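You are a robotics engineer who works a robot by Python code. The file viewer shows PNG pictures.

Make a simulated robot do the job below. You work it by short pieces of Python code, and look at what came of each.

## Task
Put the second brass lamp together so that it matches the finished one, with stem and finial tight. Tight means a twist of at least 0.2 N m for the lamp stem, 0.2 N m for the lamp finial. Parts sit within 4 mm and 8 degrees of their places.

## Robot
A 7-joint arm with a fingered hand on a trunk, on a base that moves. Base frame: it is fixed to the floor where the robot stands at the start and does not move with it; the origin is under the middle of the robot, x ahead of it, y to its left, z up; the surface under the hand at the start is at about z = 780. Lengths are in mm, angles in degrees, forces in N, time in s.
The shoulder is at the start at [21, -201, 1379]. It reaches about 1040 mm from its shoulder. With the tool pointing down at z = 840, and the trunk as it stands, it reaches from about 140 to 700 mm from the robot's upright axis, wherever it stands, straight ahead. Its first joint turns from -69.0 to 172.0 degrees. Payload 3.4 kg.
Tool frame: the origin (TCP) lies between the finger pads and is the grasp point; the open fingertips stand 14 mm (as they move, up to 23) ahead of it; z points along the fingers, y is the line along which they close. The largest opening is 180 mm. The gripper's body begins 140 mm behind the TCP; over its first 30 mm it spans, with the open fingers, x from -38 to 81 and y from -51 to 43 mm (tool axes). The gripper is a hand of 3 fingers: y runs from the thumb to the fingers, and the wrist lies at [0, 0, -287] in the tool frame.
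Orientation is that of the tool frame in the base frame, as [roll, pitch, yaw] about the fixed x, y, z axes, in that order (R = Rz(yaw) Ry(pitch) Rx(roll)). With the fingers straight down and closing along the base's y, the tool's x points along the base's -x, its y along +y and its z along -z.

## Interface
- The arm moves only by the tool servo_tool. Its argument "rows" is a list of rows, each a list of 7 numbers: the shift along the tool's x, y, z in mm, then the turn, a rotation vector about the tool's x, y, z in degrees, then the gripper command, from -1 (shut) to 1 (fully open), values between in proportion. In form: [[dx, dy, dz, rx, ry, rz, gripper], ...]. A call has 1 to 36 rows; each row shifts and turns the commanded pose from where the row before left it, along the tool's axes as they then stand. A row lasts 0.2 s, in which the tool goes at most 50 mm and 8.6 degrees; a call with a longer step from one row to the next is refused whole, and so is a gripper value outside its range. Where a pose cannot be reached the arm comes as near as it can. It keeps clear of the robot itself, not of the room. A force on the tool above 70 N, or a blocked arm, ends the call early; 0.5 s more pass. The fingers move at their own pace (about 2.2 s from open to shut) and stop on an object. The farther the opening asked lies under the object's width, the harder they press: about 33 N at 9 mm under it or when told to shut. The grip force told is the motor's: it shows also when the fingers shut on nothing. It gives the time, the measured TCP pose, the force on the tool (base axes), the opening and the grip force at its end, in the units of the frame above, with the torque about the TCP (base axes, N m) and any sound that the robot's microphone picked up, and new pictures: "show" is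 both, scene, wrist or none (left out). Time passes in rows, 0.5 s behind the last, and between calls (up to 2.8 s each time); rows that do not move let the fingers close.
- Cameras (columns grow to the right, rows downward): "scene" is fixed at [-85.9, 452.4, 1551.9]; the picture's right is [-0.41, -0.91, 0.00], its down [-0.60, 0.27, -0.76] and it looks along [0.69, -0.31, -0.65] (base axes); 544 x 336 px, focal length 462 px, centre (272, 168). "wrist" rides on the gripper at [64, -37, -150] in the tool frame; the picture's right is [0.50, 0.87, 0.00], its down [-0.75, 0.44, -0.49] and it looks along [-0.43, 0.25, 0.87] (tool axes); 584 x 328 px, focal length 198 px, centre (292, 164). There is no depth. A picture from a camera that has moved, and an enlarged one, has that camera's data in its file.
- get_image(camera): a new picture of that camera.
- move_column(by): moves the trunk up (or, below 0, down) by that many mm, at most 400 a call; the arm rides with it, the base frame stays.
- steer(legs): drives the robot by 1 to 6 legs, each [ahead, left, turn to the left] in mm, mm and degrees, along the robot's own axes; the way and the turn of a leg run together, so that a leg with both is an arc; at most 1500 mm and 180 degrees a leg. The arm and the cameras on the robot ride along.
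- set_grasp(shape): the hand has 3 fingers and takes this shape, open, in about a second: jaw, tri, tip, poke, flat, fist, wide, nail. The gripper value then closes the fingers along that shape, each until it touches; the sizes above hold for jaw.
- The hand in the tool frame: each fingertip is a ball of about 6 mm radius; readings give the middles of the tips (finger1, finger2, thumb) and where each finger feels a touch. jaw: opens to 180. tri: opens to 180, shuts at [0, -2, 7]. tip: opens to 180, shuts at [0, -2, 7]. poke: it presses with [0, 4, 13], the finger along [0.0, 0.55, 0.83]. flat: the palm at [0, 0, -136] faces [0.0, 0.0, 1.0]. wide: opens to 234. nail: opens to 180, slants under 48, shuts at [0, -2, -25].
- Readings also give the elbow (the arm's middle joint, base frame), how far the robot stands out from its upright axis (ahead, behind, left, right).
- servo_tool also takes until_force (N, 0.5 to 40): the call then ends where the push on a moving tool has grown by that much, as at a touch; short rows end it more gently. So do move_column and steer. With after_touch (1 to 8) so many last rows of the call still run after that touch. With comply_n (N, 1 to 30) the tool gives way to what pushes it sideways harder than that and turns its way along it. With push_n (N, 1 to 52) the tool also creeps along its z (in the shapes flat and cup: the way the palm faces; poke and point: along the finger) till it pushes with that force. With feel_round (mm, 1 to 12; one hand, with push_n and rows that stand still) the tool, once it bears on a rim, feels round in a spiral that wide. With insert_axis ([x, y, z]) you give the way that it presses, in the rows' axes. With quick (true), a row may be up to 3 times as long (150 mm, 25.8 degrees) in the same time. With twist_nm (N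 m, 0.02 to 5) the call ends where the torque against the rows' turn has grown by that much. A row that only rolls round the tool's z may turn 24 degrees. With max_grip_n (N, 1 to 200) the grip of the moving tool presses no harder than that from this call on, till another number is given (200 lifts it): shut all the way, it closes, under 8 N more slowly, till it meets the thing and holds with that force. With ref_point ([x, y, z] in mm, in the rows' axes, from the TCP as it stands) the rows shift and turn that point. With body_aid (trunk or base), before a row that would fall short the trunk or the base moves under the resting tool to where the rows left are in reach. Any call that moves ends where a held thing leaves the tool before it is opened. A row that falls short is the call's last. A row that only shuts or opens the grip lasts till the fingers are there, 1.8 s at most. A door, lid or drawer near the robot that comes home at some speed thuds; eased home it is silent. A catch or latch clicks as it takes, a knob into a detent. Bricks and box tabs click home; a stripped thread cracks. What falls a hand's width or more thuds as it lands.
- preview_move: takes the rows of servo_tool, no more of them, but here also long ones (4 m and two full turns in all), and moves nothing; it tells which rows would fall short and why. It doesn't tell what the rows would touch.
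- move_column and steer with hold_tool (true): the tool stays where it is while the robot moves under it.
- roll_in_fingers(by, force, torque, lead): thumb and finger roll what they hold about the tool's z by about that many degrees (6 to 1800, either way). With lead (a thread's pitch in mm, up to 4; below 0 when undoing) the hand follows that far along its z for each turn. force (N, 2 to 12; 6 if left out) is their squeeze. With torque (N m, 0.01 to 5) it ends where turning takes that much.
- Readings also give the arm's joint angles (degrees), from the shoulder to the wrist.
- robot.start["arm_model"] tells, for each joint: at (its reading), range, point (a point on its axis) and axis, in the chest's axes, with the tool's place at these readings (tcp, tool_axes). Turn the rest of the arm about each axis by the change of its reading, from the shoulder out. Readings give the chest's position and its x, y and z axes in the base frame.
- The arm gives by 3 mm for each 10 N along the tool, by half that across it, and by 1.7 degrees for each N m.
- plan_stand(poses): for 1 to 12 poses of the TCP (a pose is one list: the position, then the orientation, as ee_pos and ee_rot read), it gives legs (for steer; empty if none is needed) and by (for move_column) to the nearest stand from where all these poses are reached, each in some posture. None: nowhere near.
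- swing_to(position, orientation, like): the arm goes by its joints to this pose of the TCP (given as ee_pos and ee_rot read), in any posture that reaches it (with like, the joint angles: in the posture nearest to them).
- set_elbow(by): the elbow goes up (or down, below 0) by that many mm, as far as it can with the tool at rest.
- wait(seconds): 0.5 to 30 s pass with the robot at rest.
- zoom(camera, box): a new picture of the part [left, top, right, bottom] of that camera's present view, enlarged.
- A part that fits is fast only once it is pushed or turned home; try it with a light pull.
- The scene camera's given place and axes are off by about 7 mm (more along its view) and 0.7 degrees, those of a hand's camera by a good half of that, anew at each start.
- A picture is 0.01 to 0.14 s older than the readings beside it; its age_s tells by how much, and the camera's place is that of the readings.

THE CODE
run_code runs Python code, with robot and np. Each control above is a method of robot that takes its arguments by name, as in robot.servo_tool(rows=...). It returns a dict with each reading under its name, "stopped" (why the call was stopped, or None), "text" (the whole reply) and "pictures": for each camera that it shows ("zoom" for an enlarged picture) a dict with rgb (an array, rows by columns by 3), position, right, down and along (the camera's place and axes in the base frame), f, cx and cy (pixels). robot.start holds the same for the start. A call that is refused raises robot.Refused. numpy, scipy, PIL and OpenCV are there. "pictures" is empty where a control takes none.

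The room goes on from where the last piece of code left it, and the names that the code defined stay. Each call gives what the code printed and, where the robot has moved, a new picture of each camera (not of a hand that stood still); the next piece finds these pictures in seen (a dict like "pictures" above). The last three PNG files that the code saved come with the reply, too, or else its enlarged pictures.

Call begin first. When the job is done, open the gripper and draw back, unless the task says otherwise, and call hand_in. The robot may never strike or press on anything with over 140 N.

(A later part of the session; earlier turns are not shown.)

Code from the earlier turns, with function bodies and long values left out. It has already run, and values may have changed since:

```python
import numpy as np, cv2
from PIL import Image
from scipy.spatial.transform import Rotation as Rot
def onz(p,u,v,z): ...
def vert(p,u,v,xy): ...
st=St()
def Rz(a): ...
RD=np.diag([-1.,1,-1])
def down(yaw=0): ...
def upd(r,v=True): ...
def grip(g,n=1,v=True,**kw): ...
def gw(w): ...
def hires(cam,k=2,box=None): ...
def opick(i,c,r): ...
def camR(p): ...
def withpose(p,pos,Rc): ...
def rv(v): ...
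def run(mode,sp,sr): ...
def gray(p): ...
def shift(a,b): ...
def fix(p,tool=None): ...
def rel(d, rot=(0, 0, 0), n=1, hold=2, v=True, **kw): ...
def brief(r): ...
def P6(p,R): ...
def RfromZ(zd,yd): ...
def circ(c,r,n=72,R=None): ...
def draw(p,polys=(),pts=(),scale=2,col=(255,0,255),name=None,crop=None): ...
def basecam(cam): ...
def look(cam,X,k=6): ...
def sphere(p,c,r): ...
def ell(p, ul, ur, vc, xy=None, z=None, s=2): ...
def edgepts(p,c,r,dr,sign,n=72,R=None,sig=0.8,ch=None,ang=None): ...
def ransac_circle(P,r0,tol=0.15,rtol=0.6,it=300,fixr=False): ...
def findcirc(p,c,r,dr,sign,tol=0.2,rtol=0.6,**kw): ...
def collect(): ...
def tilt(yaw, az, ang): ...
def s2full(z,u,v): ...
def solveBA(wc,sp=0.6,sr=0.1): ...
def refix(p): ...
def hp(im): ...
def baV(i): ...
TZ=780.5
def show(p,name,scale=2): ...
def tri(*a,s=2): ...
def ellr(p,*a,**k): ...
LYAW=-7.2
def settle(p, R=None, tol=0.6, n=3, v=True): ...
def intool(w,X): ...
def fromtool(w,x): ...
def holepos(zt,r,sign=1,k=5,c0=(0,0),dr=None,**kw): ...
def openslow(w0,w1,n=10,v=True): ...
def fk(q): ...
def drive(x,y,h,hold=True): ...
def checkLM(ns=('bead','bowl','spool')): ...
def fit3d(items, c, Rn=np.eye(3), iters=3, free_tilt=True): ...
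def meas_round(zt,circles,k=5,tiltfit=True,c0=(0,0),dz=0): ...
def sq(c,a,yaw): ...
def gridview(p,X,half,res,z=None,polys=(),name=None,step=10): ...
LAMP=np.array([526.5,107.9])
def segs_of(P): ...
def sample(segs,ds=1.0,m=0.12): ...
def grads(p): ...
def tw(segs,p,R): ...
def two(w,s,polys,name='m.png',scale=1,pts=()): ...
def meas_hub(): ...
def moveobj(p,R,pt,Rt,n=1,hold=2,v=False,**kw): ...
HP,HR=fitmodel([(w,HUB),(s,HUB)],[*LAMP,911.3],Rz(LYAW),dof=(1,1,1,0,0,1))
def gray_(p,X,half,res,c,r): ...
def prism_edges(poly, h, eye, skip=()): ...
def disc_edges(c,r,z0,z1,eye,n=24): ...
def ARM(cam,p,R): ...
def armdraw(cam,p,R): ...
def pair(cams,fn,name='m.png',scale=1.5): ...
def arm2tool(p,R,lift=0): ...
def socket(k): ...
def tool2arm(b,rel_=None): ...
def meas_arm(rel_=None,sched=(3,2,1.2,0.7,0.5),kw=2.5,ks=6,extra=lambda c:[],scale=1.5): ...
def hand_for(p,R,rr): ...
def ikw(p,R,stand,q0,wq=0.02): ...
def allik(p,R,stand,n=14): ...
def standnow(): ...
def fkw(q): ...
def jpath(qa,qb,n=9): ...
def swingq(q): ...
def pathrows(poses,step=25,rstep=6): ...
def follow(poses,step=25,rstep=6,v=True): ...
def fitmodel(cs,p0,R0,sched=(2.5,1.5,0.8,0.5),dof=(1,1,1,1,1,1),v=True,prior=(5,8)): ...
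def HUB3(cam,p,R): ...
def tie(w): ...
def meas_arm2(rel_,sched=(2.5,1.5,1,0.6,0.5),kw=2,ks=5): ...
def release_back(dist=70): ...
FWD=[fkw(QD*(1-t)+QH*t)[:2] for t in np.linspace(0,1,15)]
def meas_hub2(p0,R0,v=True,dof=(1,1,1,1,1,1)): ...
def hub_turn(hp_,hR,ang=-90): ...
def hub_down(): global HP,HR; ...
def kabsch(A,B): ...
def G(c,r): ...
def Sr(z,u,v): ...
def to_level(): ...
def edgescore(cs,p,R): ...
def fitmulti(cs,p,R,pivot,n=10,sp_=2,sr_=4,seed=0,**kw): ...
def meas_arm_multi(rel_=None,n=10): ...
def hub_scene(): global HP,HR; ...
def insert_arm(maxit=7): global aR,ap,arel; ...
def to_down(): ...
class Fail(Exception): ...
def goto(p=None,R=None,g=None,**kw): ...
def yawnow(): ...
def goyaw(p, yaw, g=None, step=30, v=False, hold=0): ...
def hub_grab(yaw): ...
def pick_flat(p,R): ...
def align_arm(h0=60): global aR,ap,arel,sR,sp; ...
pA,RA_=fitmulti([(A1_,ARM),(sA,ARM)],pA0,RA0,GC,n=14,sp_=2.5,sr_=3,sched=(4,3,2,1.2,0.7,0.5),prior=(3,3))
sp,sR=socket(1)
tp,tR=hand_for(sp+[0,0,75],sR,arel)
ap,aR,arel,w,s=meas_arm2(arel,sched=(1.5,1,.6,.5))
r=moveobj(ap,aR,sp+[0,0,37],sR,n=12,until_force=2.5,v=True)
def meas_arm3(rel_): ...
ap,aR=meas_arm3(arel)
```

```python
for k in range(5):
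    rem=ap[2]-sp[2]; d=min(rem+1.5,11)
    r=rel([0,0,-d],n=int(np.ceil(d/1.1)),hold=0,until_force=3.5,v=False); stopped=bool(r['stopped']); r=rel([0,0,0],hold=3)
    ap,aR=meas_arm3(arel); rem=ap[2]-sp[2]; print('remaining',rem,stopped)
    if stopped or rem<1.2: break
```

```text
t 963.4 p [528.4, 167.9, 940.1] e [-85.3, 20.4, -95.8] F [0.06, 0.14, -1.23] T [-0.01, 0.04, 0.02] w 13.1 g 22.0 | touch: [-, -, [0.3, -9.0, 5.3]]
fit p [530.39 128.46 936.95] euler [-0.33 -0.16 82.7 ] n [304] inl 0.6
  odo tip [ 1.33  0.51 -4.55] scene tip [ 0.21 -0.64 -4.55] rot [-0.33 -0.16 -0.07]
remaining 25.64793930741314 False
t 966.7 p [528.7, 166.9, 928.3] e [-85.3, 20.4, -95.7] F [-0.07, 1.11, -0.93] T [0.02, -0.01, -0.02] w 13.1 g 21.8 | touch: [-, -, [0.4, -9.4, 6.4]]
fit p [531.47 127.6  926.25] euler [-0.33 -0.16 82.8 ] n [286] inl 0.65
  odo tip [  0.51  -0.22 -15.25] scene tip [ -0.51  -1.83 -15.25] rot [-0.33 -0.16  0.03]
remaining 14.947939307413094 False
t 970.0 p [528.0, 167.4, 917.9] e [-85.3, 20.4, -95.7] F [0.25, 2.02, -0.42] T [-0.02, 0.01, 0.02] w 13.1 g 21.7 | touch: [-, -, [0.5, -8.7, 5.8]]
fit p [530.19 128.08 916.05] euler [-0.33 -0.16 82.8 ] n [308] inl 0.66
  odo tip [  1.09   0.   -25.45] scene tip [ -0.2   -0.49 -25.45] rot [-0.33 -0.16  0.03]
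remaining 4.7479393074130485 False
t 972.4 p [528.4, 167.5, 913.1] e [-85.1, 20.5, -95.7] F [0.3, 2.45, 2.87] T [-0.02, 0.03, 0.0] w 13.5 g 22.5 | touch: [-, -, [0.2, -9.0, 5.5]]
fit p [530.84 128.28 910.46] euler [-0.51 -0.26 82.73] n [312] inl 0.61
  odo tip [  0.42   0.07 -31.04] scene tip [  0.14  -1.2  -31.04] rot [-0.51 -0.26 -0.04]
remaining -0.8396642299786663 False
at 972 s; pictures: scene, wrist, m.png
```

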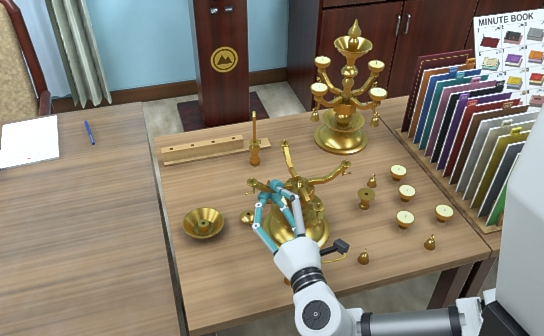

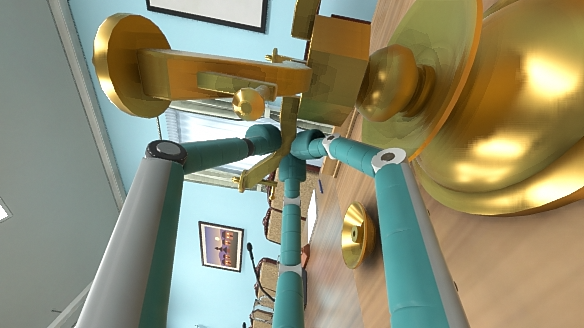

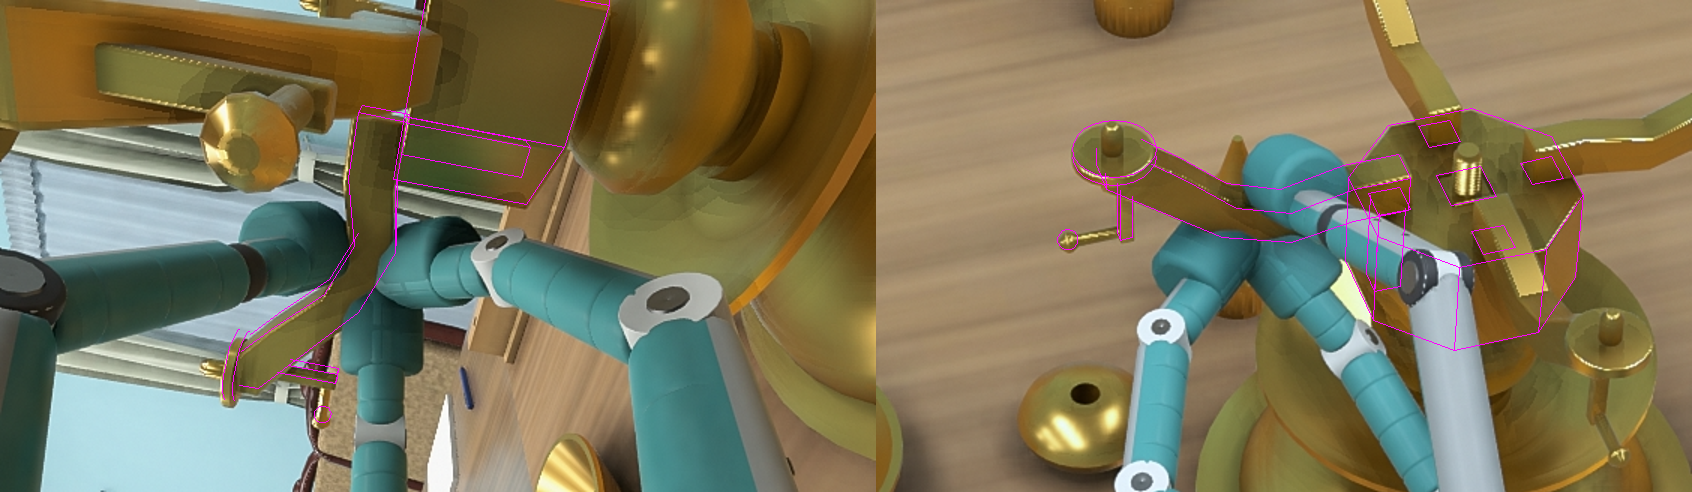

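```python
release_back(60); r=rel([0,35,0],n=4,hold=0,until_force=4); r=rel([0,0,70],n=8,hold=0,until_force=4)
if r['stopped']: raise Fail('touch')
goto([460,200,1070],step=25,v=False)
follow(FWD[::-1],v=False); print(st.last['joint angles'],st.last['elbow'])
dz=1340-st.last['elbow'][2]
if dz<-30: upd(robot.set_elbow(by=float(dz)),False)
goyaw([470,150,1030],280,g=1,hold=2)
def check_arms(k=1.3):
    global HP,HR
    w=look('wrist',[*LAMP,920],k); s=look('scene',[*LAMP,920],3); out=[]
    hub_scene(); w=tie(w)
    for i in range(4):
        p,R=socket(i); s1=look('scene',p+R@[40,0,10],6); a,b=fitmodel([(w,ARM),(s1,ARM)],p,R,sched=(2,1.2,.7,.5),prior=(0.5,1),v=False); out.append((a,b))
        print(i,R.T@(a-p),Rot.from_matrix(R.T@b).as_rotvec(degrees=True),'knob',a+b@[90.8,0,9.4],'pin',a+b@[77.6,0,48.2])
    pair([w,s],lambda c:sum([armdraw(c,*o) for o in out],[]),scale=1.6); return out
ARMS=check_arms()
```

```text
t 975.7 p [528.9, 167.5, 913.0] e [-85.2, 20.5, -95.8] F [-0.05, 0.93, 0.46] T [-0.03, 0.01, 0.0] w 26.5 g 0.0 | 
t 977.4 p [509.1, 169.2, 911.2] e [-85.3, 20.5, -95.7] F [0.1, -0.3, 0.0] T [0.01, 0.0, 0.04] w 26.3 g 0.0 | 
t 978.7 p [470.0, 175.1, 906.4] e [-85.3, 20.5, -95.8] F [-0.41, 0.16, -0.18] T [0.0, 0.01, 0.0] w 26.3 g 0.1 | 
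t 980.6 p [469.0, 210.1, 908.0] e [-85.2, 20.5, -95.8] F [-0.5, -0.5, 0.2] T [0.04, 0.01, -0.01] w 26.3 g 0.0 | 
t 984.0 p [469.8, 209.4, 977.8] e [-85.3, 20.5, -95.7] F [-0.5, 0.9, -0.2] T [0.01, -0.01, -0.02] w 26.3 g 0.1 | 
t 998.2 p [448.2, 193.4, 1056.3] e [-179.9, -0.6, -117.4] F [-1.0, 0.2, 0.8] T [0.05, -0.02, -0.01] w 26.3 g 0.1 | 
[99.7, 8.5, -109.7, 90.8, -80.4, 72.6, 106.6] [415.9, -138.3, 1449.3]
fit p [527.5  106.03 911.3 ] euler [ 0.    0.   -7.36] n [492] inl 0.7
  wrist tie [ 0.56 -0.07  0.17]
0 [-0.01 -0.35  0.1 ] [-1.43  0.29  0.61] knob [639.91  92.37 920.33] pin [627.11  94.86 959.18]
1 [-0.06 -0.34  0.15] [ 0.34  1.47 -0.66] knob [543.45 218.25 918.51] pin [541.97 206.14 957.63]
2 [-0.57  0.09  0.01] [-0.25  1.08  0.15] knob [415.6 120.1 919. ] pin [427.95 118.37 958.04]
3 [ 0.68  0.44 -0.2 ] [-0.28  0.96  0.29] knob [513.84  -7.17 918.99] pin [515.57   5.26 958.  ]
at 1009 s; pictures: scene, wrist, m.png
```

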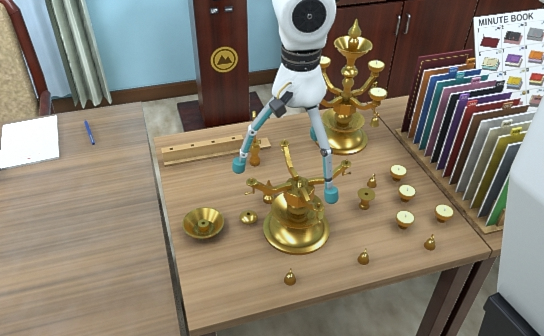

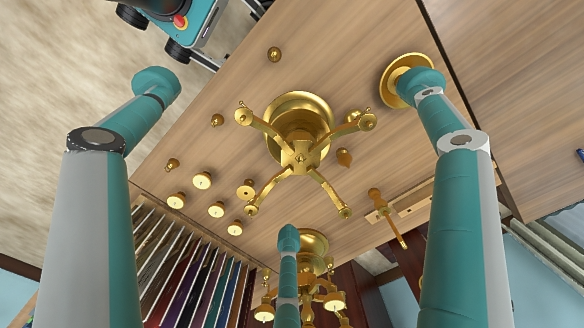

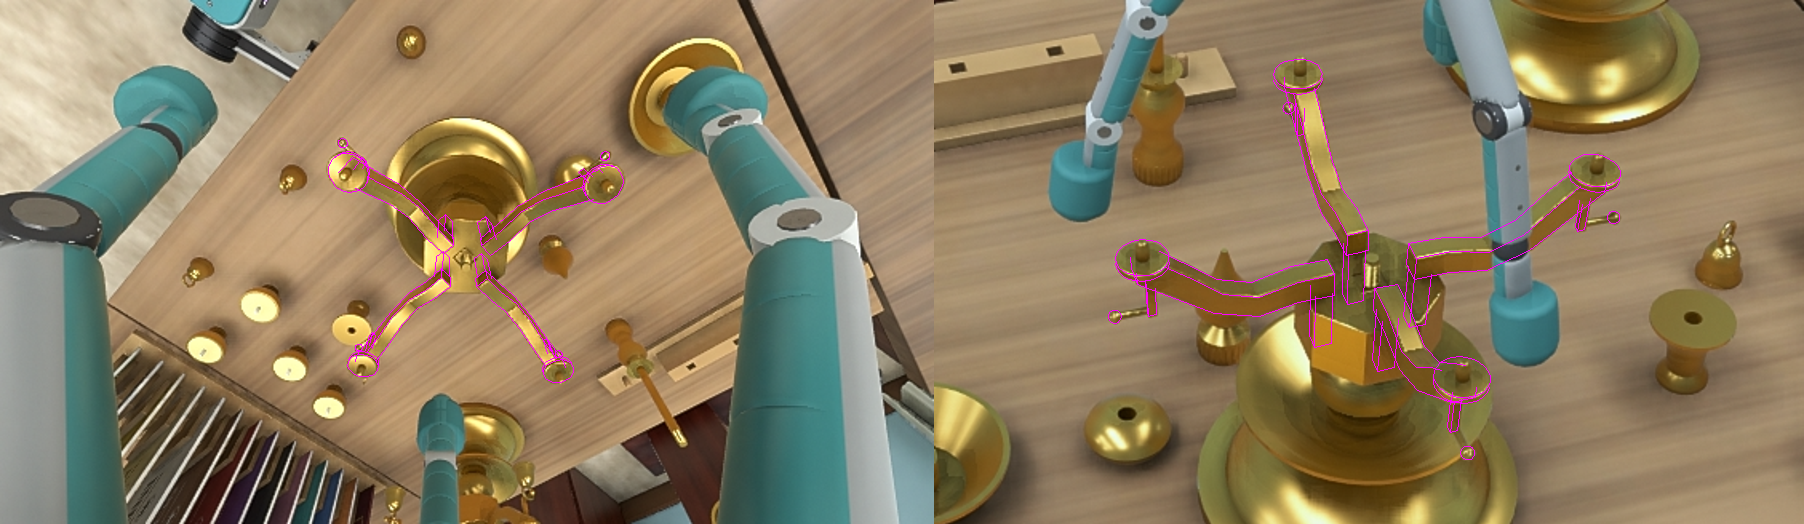

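```python
goyaw([540,200,1050],260,g=gw(56))
drive(45,90,35)
goyaw([720,150,1030],280); goto([776,102,975],down(280),hold=2); print(st.last['elbow'],st.last['joint angles'])
w=look('wrist',[778,102,880],3); s=look('scene',[778,102,860],3.5); show(w,'z1.png'); show(s,'z2.png');
```

```text
t 1017.3 p [540.4, 203.5, 1048.7] e [-179.6, -0.5, 80.4] F [-0.1, 0.5, 0.8] T [-0.02, 0.02, -0.01] w 56.1 g 0.1 | 
[44.9, 92.0, 35.5] [84.6, 53.6, -91.9, 105.3, -94.7, 84.4, -83.1] [553.9, -150.2, 1372.7] [570.0, 287.0, 269.0, 571.0]
t 1021.6 p [777.0, 104.2, 976.2] e [179.9, 0.0, 100.0] F [0.25, -0.21, 0.15] T [0.02, -0.01, 0.03] w 56.1 g 0.0 | 
[548.2, -166.4, 1340.1] [77.2, 55.1, -88.1, 64.5, -93.2, 78.8, -145.0]
at 1022 s; pictures: scene, wrist, z1.png, z2.png
```

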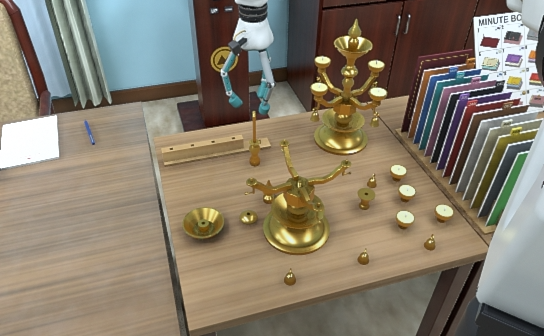

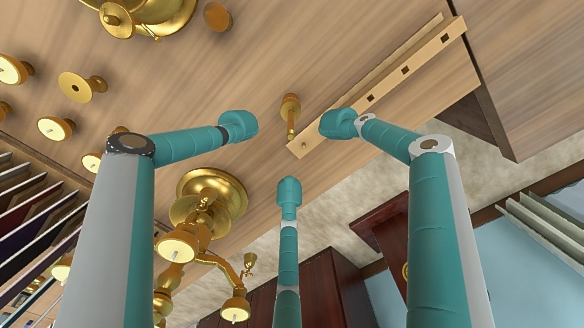

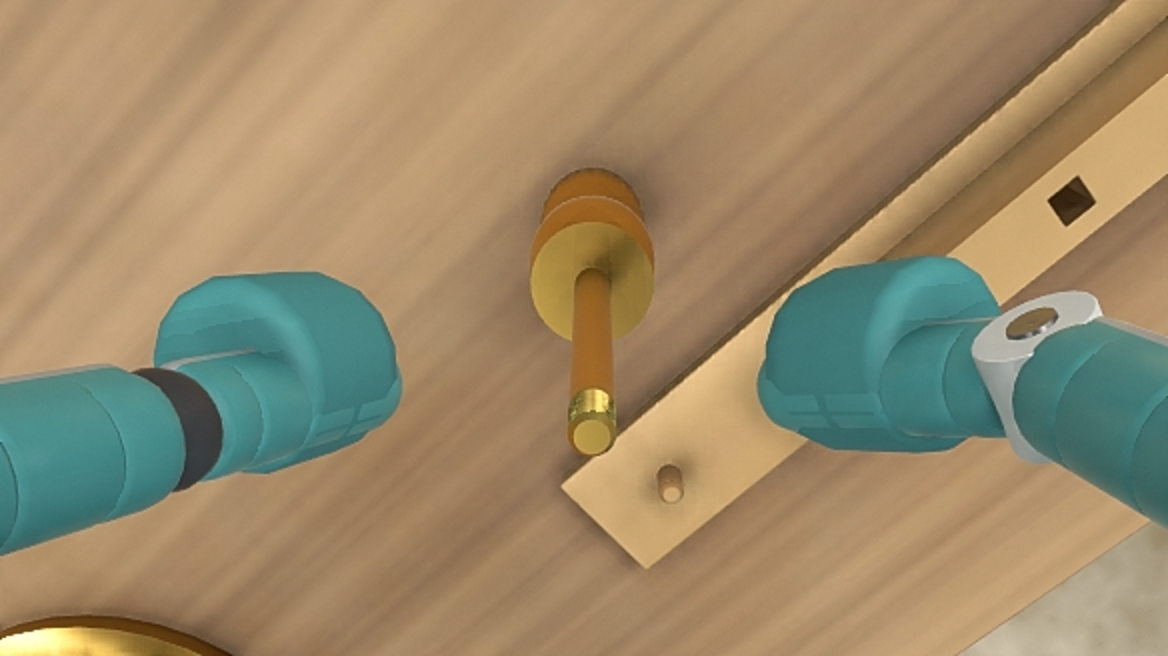

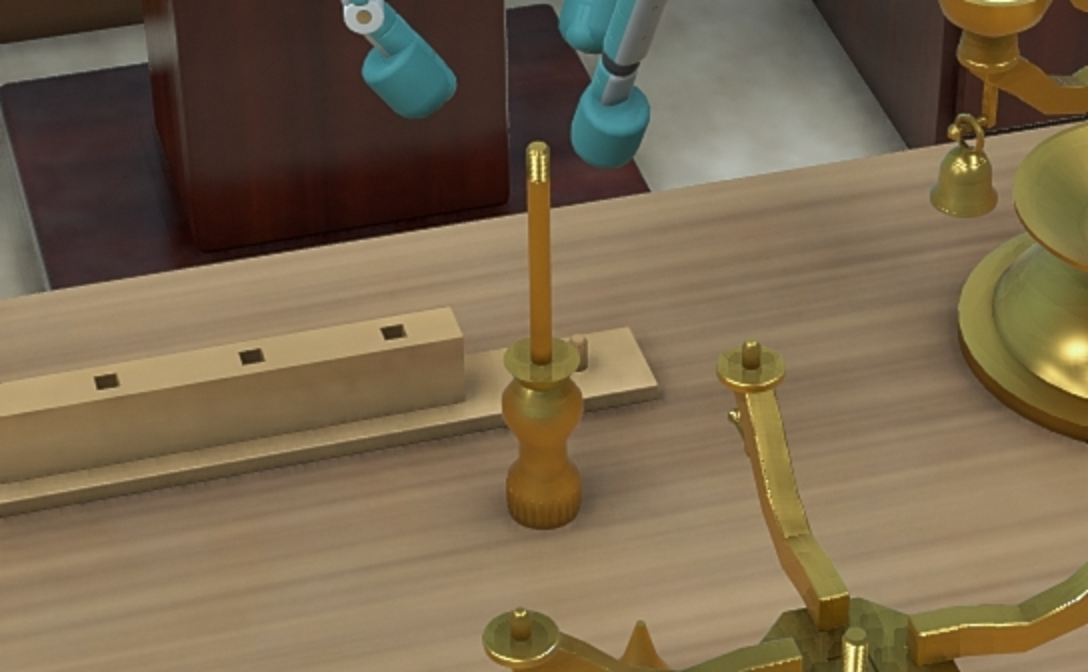

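```python
a=tri((w,592,437),(s,538,147)); b=tri((w,592,282),(s,542,359)); print(a,b)
def REV(lines,rings):
    # lines: (r0,z0,r1,z1) cone pieces giving outline edges; rings: (r,z,mode) mode 1 full, 0 near half
    def f(cam,p,R):
        eye=R.T@(cam['position']-p); az=np.arctan2(eye[1],eye[0]); d=np.hypot(eye[0],eye[1]); out=[]
        for r0,z0,r1,z1 in lines:
            k=(r1-r0)/(z1-z0); c=(r0+k*(eye[2]-z0))/d
            if abs(c)>=0.97: continue
            for sg in (1,-1):
                t=az+sg*np.arccos(c); e=np.array([np.cos(t),np.sin(t),0]); out.append((e*r0+[0,0,z0],e*r1+[0,0,z1]))
        for r,z,mode in rings:
            n=max(12,int(r*3.2)); t=az+(np.linspace(-np.pi,np.pi,n+1) if mode==1 else np.linspace(-1.45,1.45,n//2+1)+(np.pi if mode==2 else 0))
            out+=segs_of(np.stack([r*np.cos(t),r*np.sin(t),0*t+z],1))
        return out
    return f
ZF=b[0][2]-TZ; ZT=a[0][2]-TZ; print(ZF,ZT)
STM=REV([(4,70,4,156),(14.2,1,14.2,11)],[(13.7,68.5,1),(2.9,160.5,1),(14,0,0)])
sp0,sR0=fitmodel([(w,STM),(s,STM)],[*b[0][:2],TZ],np.eye(3),dof=(1,1,1,0,0,0),sched=(1.5,1,.6)); pair([w,s],lambda c:tw(STM(c,sp0,sR0),sp0,sR0),scale=1.6)
print(vert(s,543/2,407/2,sp0)[2]-TZ)
```

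```text
(array([778.84, 103.09, 940.93]), array([0.39, 0.39])) (array([778.08, 103.52, 849.91]), array([0.7, 0.7]))
69.41130347012972 160.4282724214754
fit p [779.81 102.34 779.64] euler [0. 0. 0.] n [289, 299] inl 0.74
45.85658397673535
at 1022 s; pictures: m.png
```

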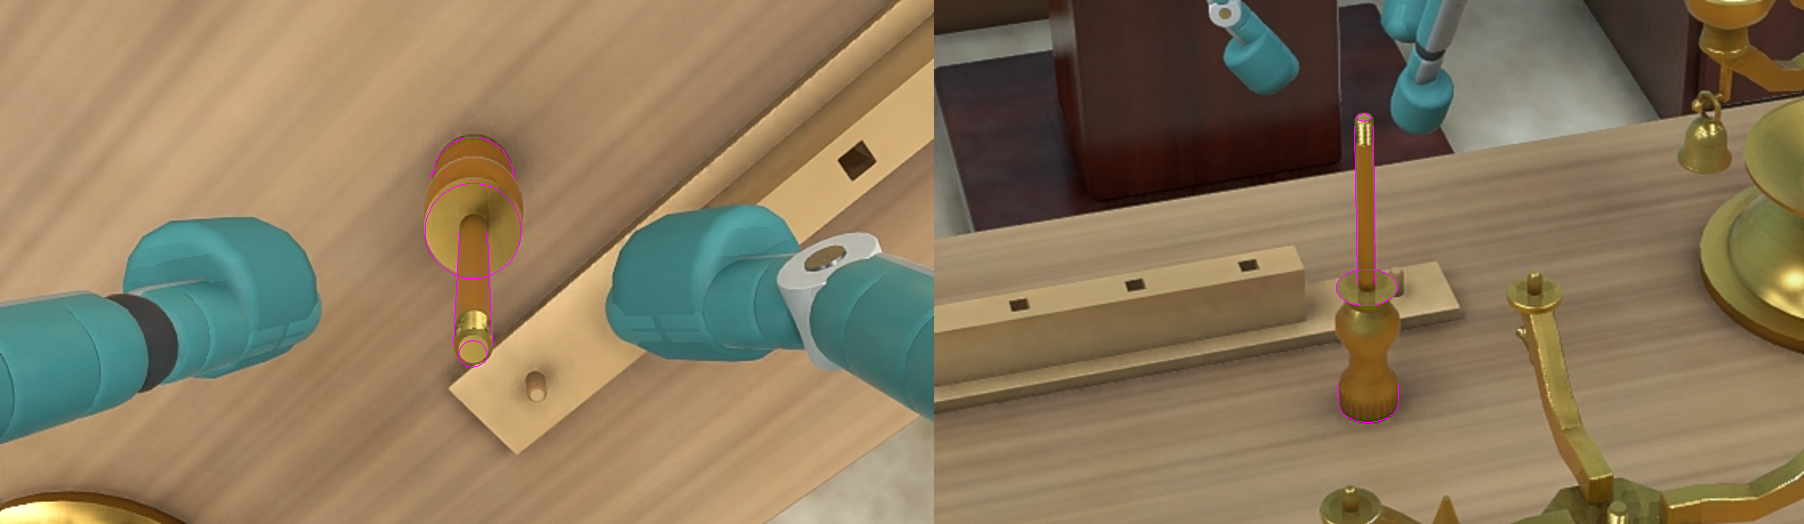

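```python
STM=REV([(4,71,4,156),(14.2,1,14.2,11)],[(13.7,69.5,1),(2.9,160.5,1),(14,0,0)])
SX=np.array([778.8,102.9])
goto([*SX,870],down(280),g=gw(50),step=12,hold=2); settle([*SX,870],down(280))
w=look('wrist',[*SX,850],4); res=findcirc(w,[*SX,850],13.7,2.5,0,rtol=0.8); print(res); draw(w,[circ(res[0],13.7)],name='z1.png')
if res and np.linalg.norm(res[0][:2]-SX)<2.5: SX=0.5*SX+0.5*res[0][:2]
r=goto([*SX,835],down(280),step=5,until_force=2); settle([*SX,835],down(280))
grip(gw(36),2,v=False); r=grip(-1,5,max_grip_n=6); r=grip(-1,3,max_grip_n=24); print(r['fingertips'])
r=rel([0,0,20],n=6,hold=3)
```

```text
t 1023.9 p [778.4, 102.0, 871.2] e [-179.8, -0.1, 100.0] F [0.49, -0.38, -0.29] T [0.01, 0.01, 0.04] w 50.8 g 0.1 | 
tcp [778.64 104.19 869.18] err [ 0.16 -1.29  0.82]
(array([777.6 , 103.96, 850.  ]), np.float64(13.93893463116331), 65)
t 1028.3 p [777.0, 103.2, 836.7] e [-179.7, -0.2, 100.0] F [-0.8, 0.3, -0.1] T [0.03, 0.0, -0.04] w 50.8 g 0.1 | 
tcp [778.58 103.17 835.06] err [-0.38  0.27 -0.06]
t 1032.7 p [778.8, 102.6, 836.2] e [180.0, -0.3, 99.9] F [0.14, -0.14, 0.0] T [0.01, 0.0, -0.01] w 27.3 g 4.5 | touch: [[13.2, 7.6, 7.3], [-12.6, 6.8, 7.4], [0.6, -15.0, 7.0]]
t 1033.4 p [778.7, 102.5, 835.8] e [180.0, -0.3, 99.9] F [-0.24, -0.05, -0.08] T [-0.02, -0.03, 0.01] w 27.3 g 17.2 | touch: [[12.5, 7.1, 6.2], [-12.9, 6.9, 6.6], [0.2, -14.4, 5.6]]
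[[15.5, 8.9, 6.9], [-16.5, 10.3, 6.3], [0.3, -17.3, 6.6]]
t 1035.3 p [777.0, 102.5, 854.6] e [180.0, -0.3, 99.9] F [0.26, 0.37, -2.99] T [0.01, 0.01, 0.01] w 27.9 g 24.0 | touch: [[13.1, 8.8, 6.3], [-13.5, 7.7, 5.5], [-0.1, -14.5, 5.4]]
at 1035 s; pictures: scene, wrist, z1.png
```

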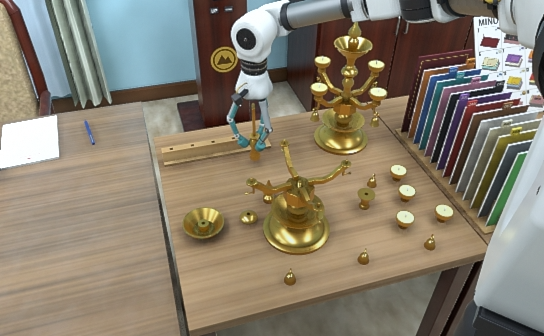

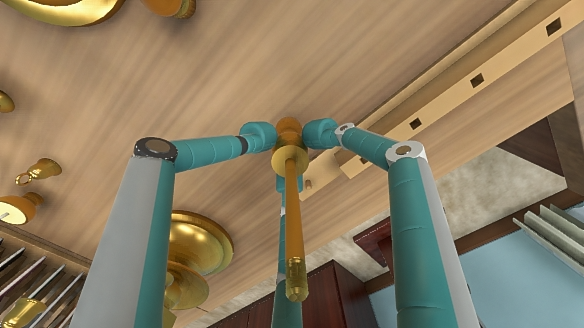

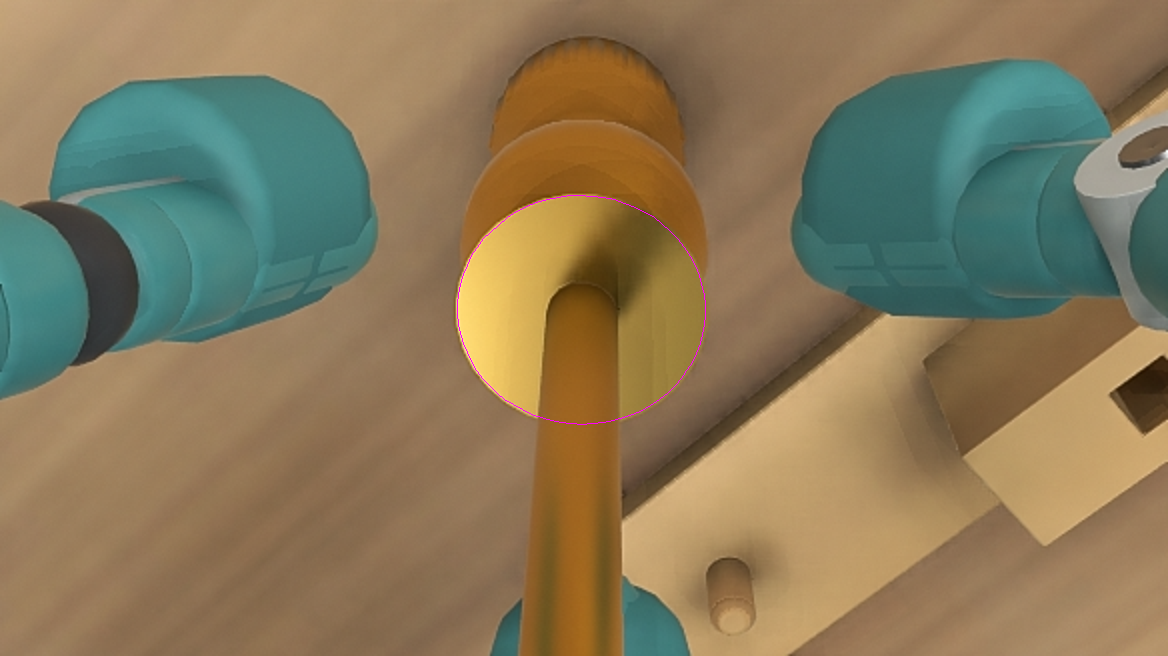

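```python
goto([778,103,1045],step=20,v=False)
goyaw([*HP[:2],1045],310,step=20); print(st.last['joint angles'])
goto([*HP[:2],1003],down(310),step=10,hold=2)
STM=REV([(4,71,4,156),(14.2,1,14.2,11)],[(13.9,69.5,1),(14,0,0)])
def meas_stem(rel_=None,multi=True):
    b=basecam('wrist'); Rt=b['tool'][1]
    p,R=(fromtool(b,[0,0,55]),Rt@RD.T) if rel_ is None else (fromtool(b,rel_[0]),Rt@rel_[1])
    w=fix(hires('wrist',2,[146,0,1,2])); s=look('scene',p+[0,0,60],3.2)
    if multi: p,R=fitmulti([(w,STM),(s,STM)],p,R,np.array([0,0,48.]),n=6,sp_=1,sr_=2,sched=(3,2,1.2,.7,.5),prior=(2,3))
    else: p,R=fitmodel([(w,STM),(s,STM)],p,R,sched=(1.5,1,.6,.5),prior=(2,3))
    a=draw(w,tw(STM(w,p,R),p,R),[[*LAMP,926.3]],scale=1); b=draw(s,tw(STM(s,p,R),p,R),[[*LAMP,926.3]],scale=1.96); Image.fromarray(np.hstack([a,b[:656]])).save('m.png')
    rr=(Rt.T@(p-w['tcp']),Rt.T@R); print('  bottom',p,'axis',np.degrees(R[:2,2]),'in hand',rr[0],np.degrees(rr[1][:2,2])); return p,R,rr
p,R,srel=meas_stem()
w=look('wrist',[*LAMP,926],6); s=look('scene',[*LAMP,935],6); show(w,'z1.png'); show(s,'z2.png');
```

```text
[80.3, 68.7, -86.7, 116.8, -96.2, 86.4, -136.4]
t 1042.7 p [526.6, 106.7, 1004.3] e [179.9, -0.1, 130.1] F [-0.01, 0.32, -3.06] T [-0.02, -0.01, -0.02] w 28.3 g 24.2 | touch: [[13.2, 8.5, 6.8], [-12.7, 7.9, 6.3], [0.0, -13.7, 6.1]]
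scores [0.632, 0.632, 0.629, 0.591, 0.46] p [524.68 107.29 952.11] [ -0.43  -1.51 -50.21]
  bottom [524.68 107.29 952.11] axis [-0.63  1.44] in hand [ 0.46 -0.98 52.19] [1.61 0.54]
at 1043 s; pictures: scene, wrist, m.png, z1.png, z2.png
```

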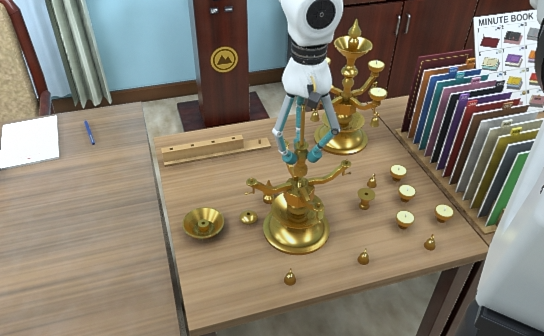

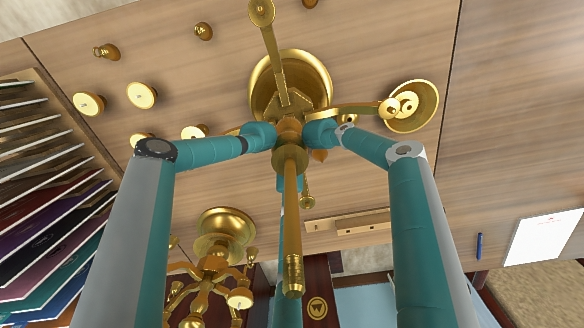

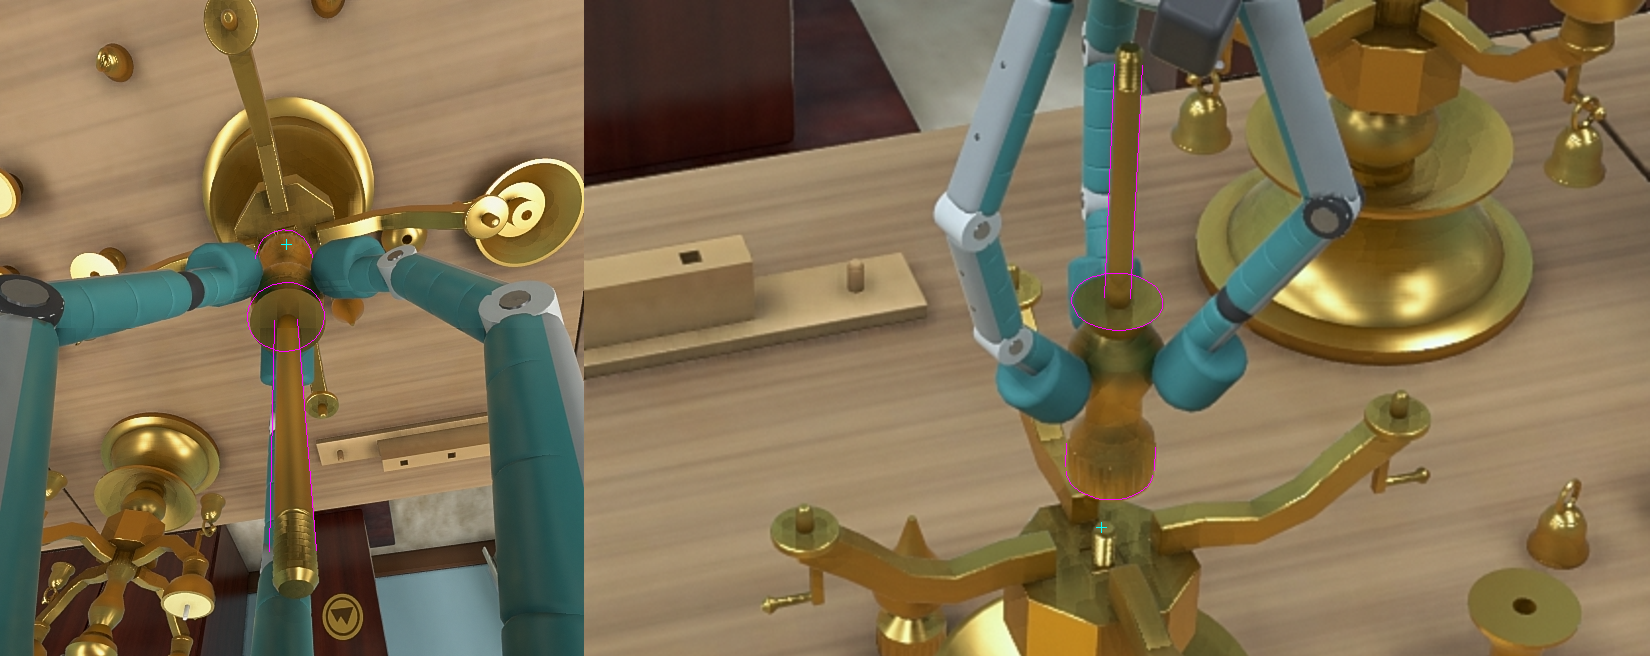

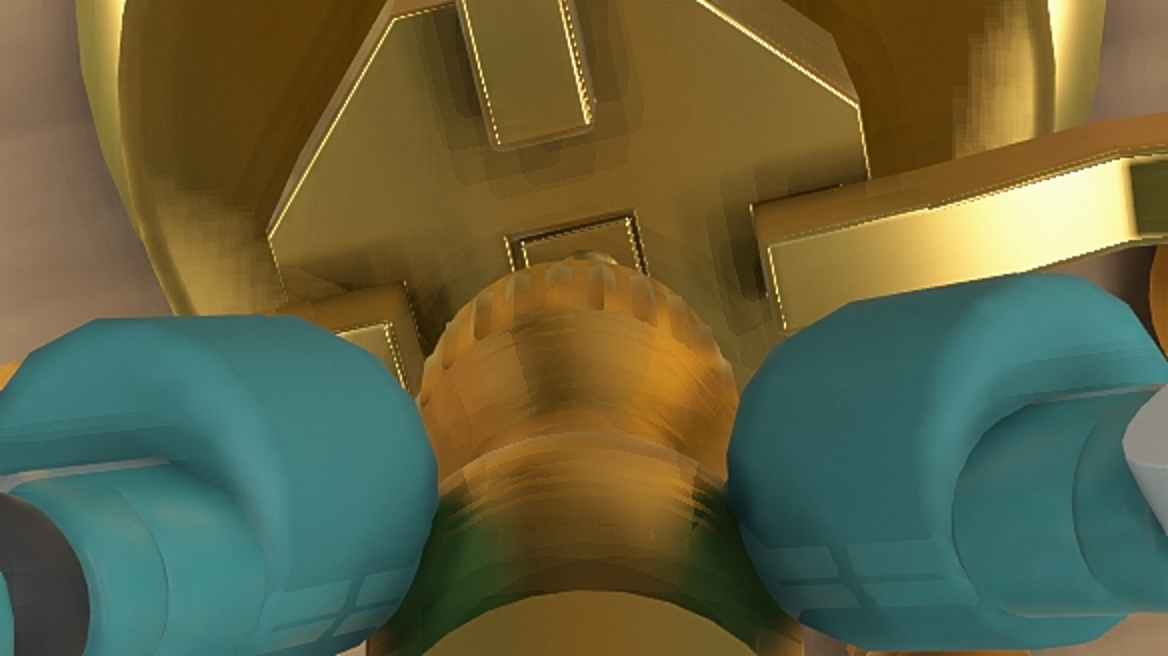

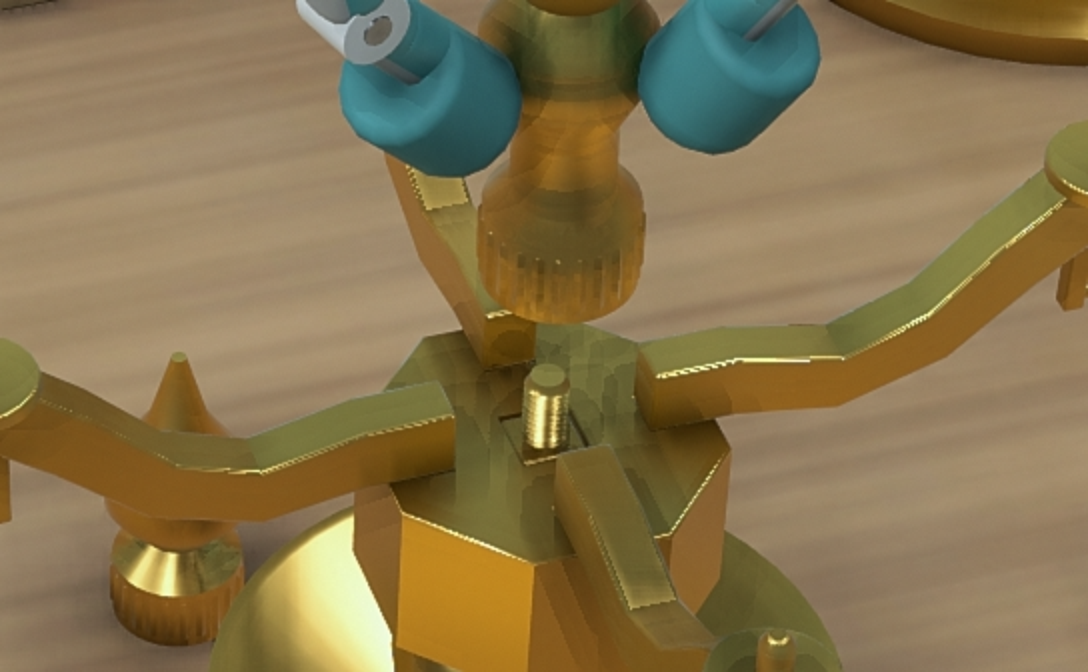

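```python
print(onz(s,547/2,376/2,926.3),onz(s,547/2,376/2,925.5))
c1=onz(w,520/2,240/2,911.3);c2=onz(w,630/2,218/2,911.3); print(c1,c2,(c1+c2)/2+Rz(LYAW)@[5.5,0,0])
STM=REV([(3.8,71,3.8,156),(14.2,1,14.2,11)],[(13.9,69.5,1),(14,0,0)])
p,R,srel=meas_stem(srel)
```

```text
[525.77 107.31 926.3 ] [526.54 106.87 925.5 ]
[520.22 103.3  911.3 ] [521.88 114.42 911.3 ] [526.51 108.17 911.3 ]
scores [0.684, 0.665, 0.664, 0.663, 0.661] p [522.61 108.28 949.07] [ -3.08   5.09 -51.73]
  bottom [522.61 108.28 949.07] axis [ 5.56 -2.08] in hand [ 2.55 -1.93 55.23] [-5.07  3.01]
at 1043 s; pictures: m.png
```

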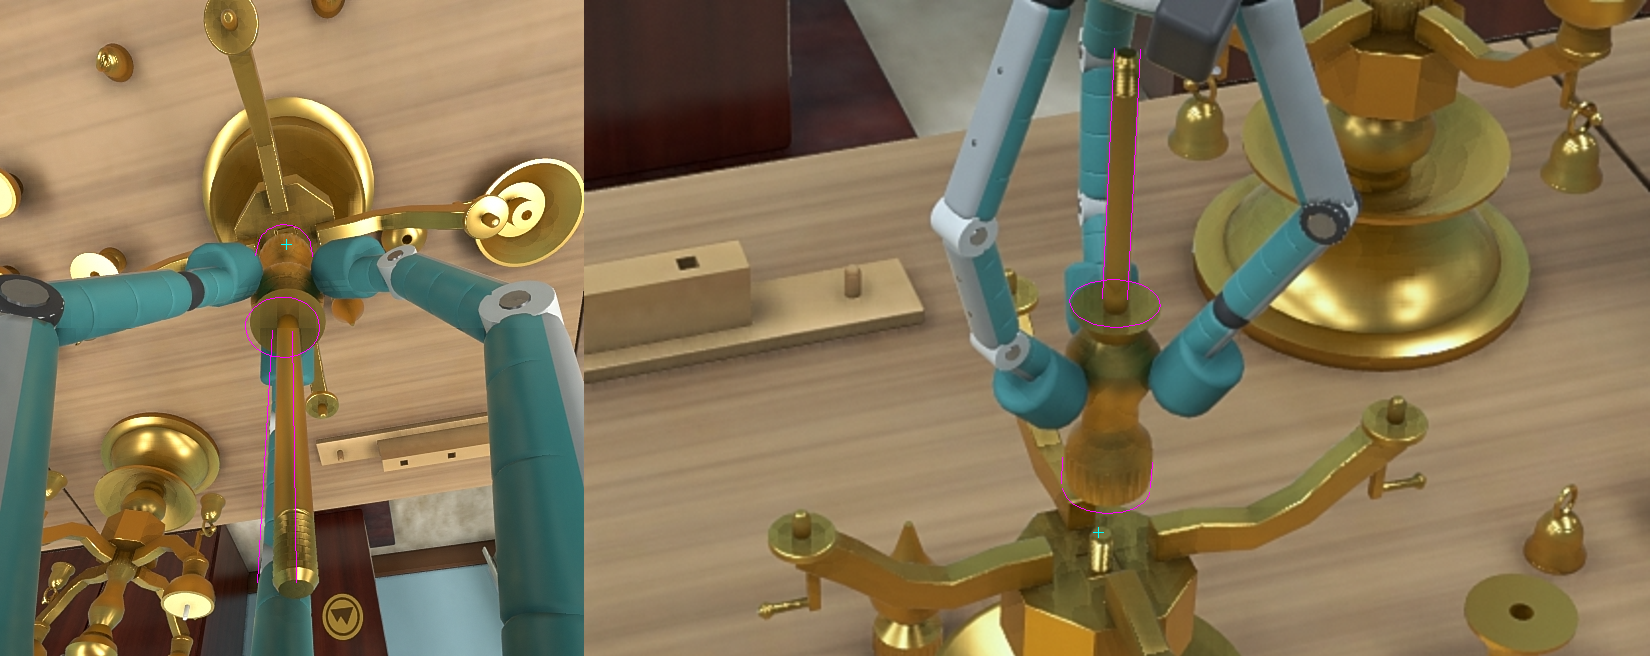

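```python
LAMP=np.array([526.5,107.3])
goyaw([*LAMP,1003],230,hold=2)
STM=REV([(3.9,71,3.9,156),(14.2,1,14.2,11)],[(13.9,69.5,1),(14,0,0)])
srel=(np.array([0.3,-0.8,53.]),RD.T)
p,R,srel=meas_stem(srel,multi=False)
p,R,srel=meas_stem(srel,multi=False)
```

```text
fit p [526.52 105.53 948.85] euler [   0.42   -0.8  -130.1 ] n [148, 159] inl 0.59
  bottom [526.52 105.53 948.85] axis [0.2  0.88] in hand [ 0.02  0.94 53.71] [ 0.6  -0.52]
fit p [526.18 105.48 948.56] euler [  -0.34   -1.06 -130.1 ] n [182, 159] inl 0.81
  bottom [526.18 105.48 948.56] axis [0.95 0.59] in hand [-0.24  0.72 54.  ] [0.86 0.24]
at 1046 s; pictures: scene, wrist, m.png
```

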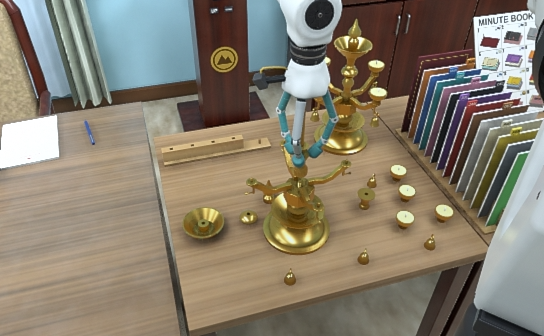

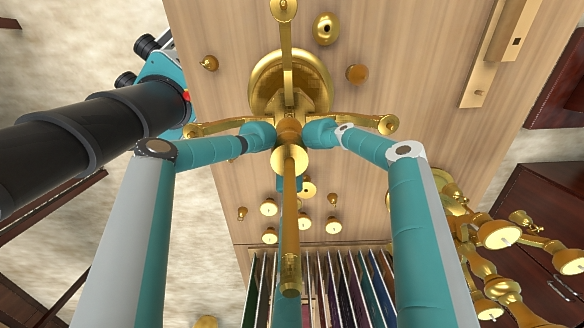

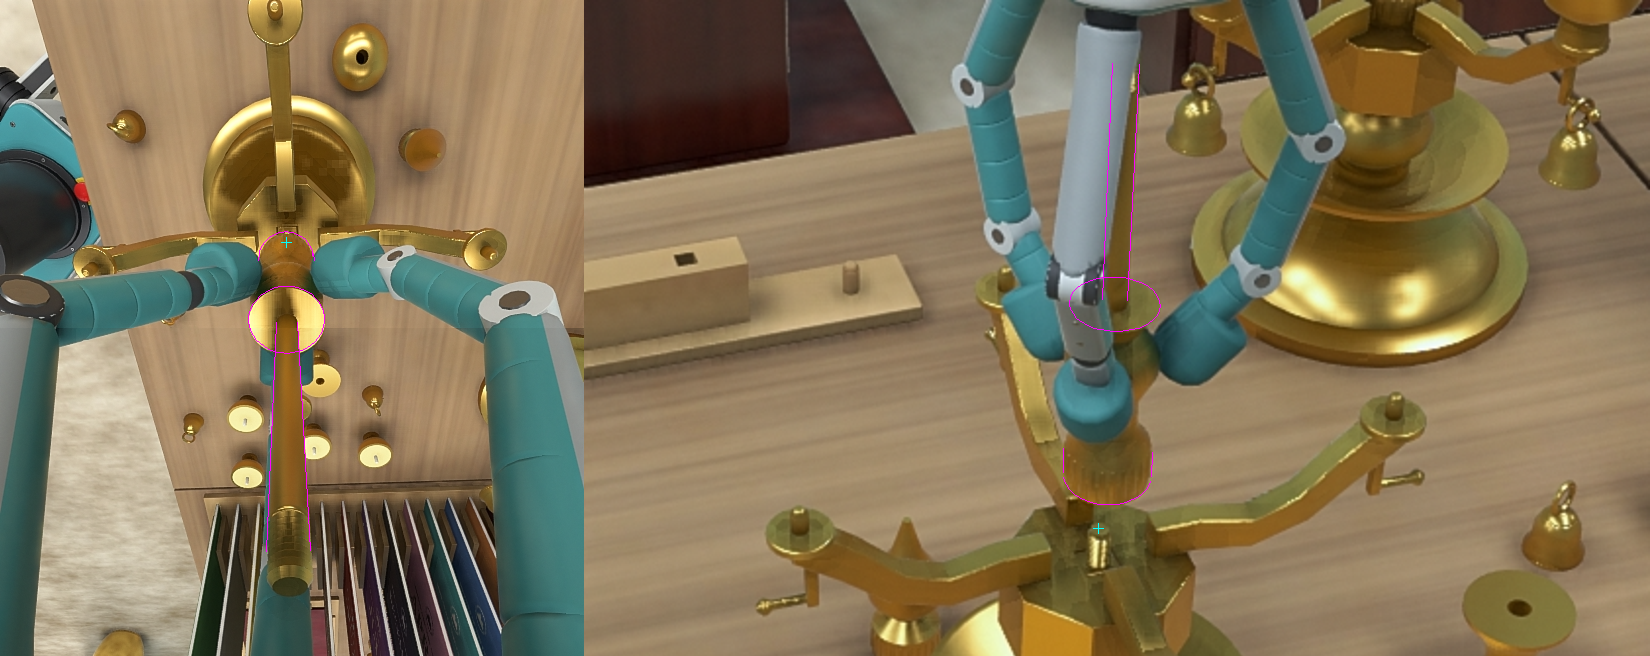

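```python
rel([*(LAMP-p[:2]),-16],n=4,v=False)
for k in range(3):
    p,R,srel=meas_stem(srel,multi=False); e=LAMP-p[:2]
    if np.linalg.norm(e)<0.5: break
    rel([*(e*0.7),0],v=False)
r=rel([0,0,-14],n=16,hold=0,until_force=3); r=rel([0,0,0],hold=3)
p,R,_=meas_stem(srel,multi=False)
```

```text
fit p [525.74 107.57 932.56] euler [  -0.4    -0.87 -130.01] n [188, 165] inl 0.83
  bottom [525.74 107.57 932.56] axis [0.87 0.4 ] in hand [-0.42  0.34 52.89] [0.67 0.3 ]
fit p [526.56 107.68 932.27] euler [   0.2    -0.4  -130.01] n [173, 171] inl 0.82
  bottom [526.56 107.68 932.27] axis [0.11 0.43] in hand [-0.07  0.2  53.59] [ 0.2 -0.3]
t 1051.6 p [527.8, 107.6, 970.7] e [-179.9, 0.2, 50.0] F [-0.2, -0.9, -3.3] T [0.0, 0.0, -0.03] w 27.9 g 23.5 | touch: [[13.0, 6.7, 5.5], [-13.3, 6.2, 5.5], [0.8, -15.1, 5.5]]
t 1052.4 p [527.5, 107.0, 971.8] e [-179.9, 0.2, 50.0] F [-0.35, -0.97, -4.72] T [0.03, 0.01, 0.0] w 27.9 g 24.5 | touch: [[13.7, 7.5, 5.6], [-13.5, 6.5, 6.4], [-0.2, -15.1, 6.2]]
fit p [526.72 106.59 916.98] euler [   0.07   -0.1  -130.01] n [162, 169] inl 0.86
  bottom [526.72 106.59 916.98] axis [0.01 0.12] in hand [-0.3   0.54 54.12] [-0.1  -0.17]
at 1052 s; pictures: scene, wrist, m.png
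```

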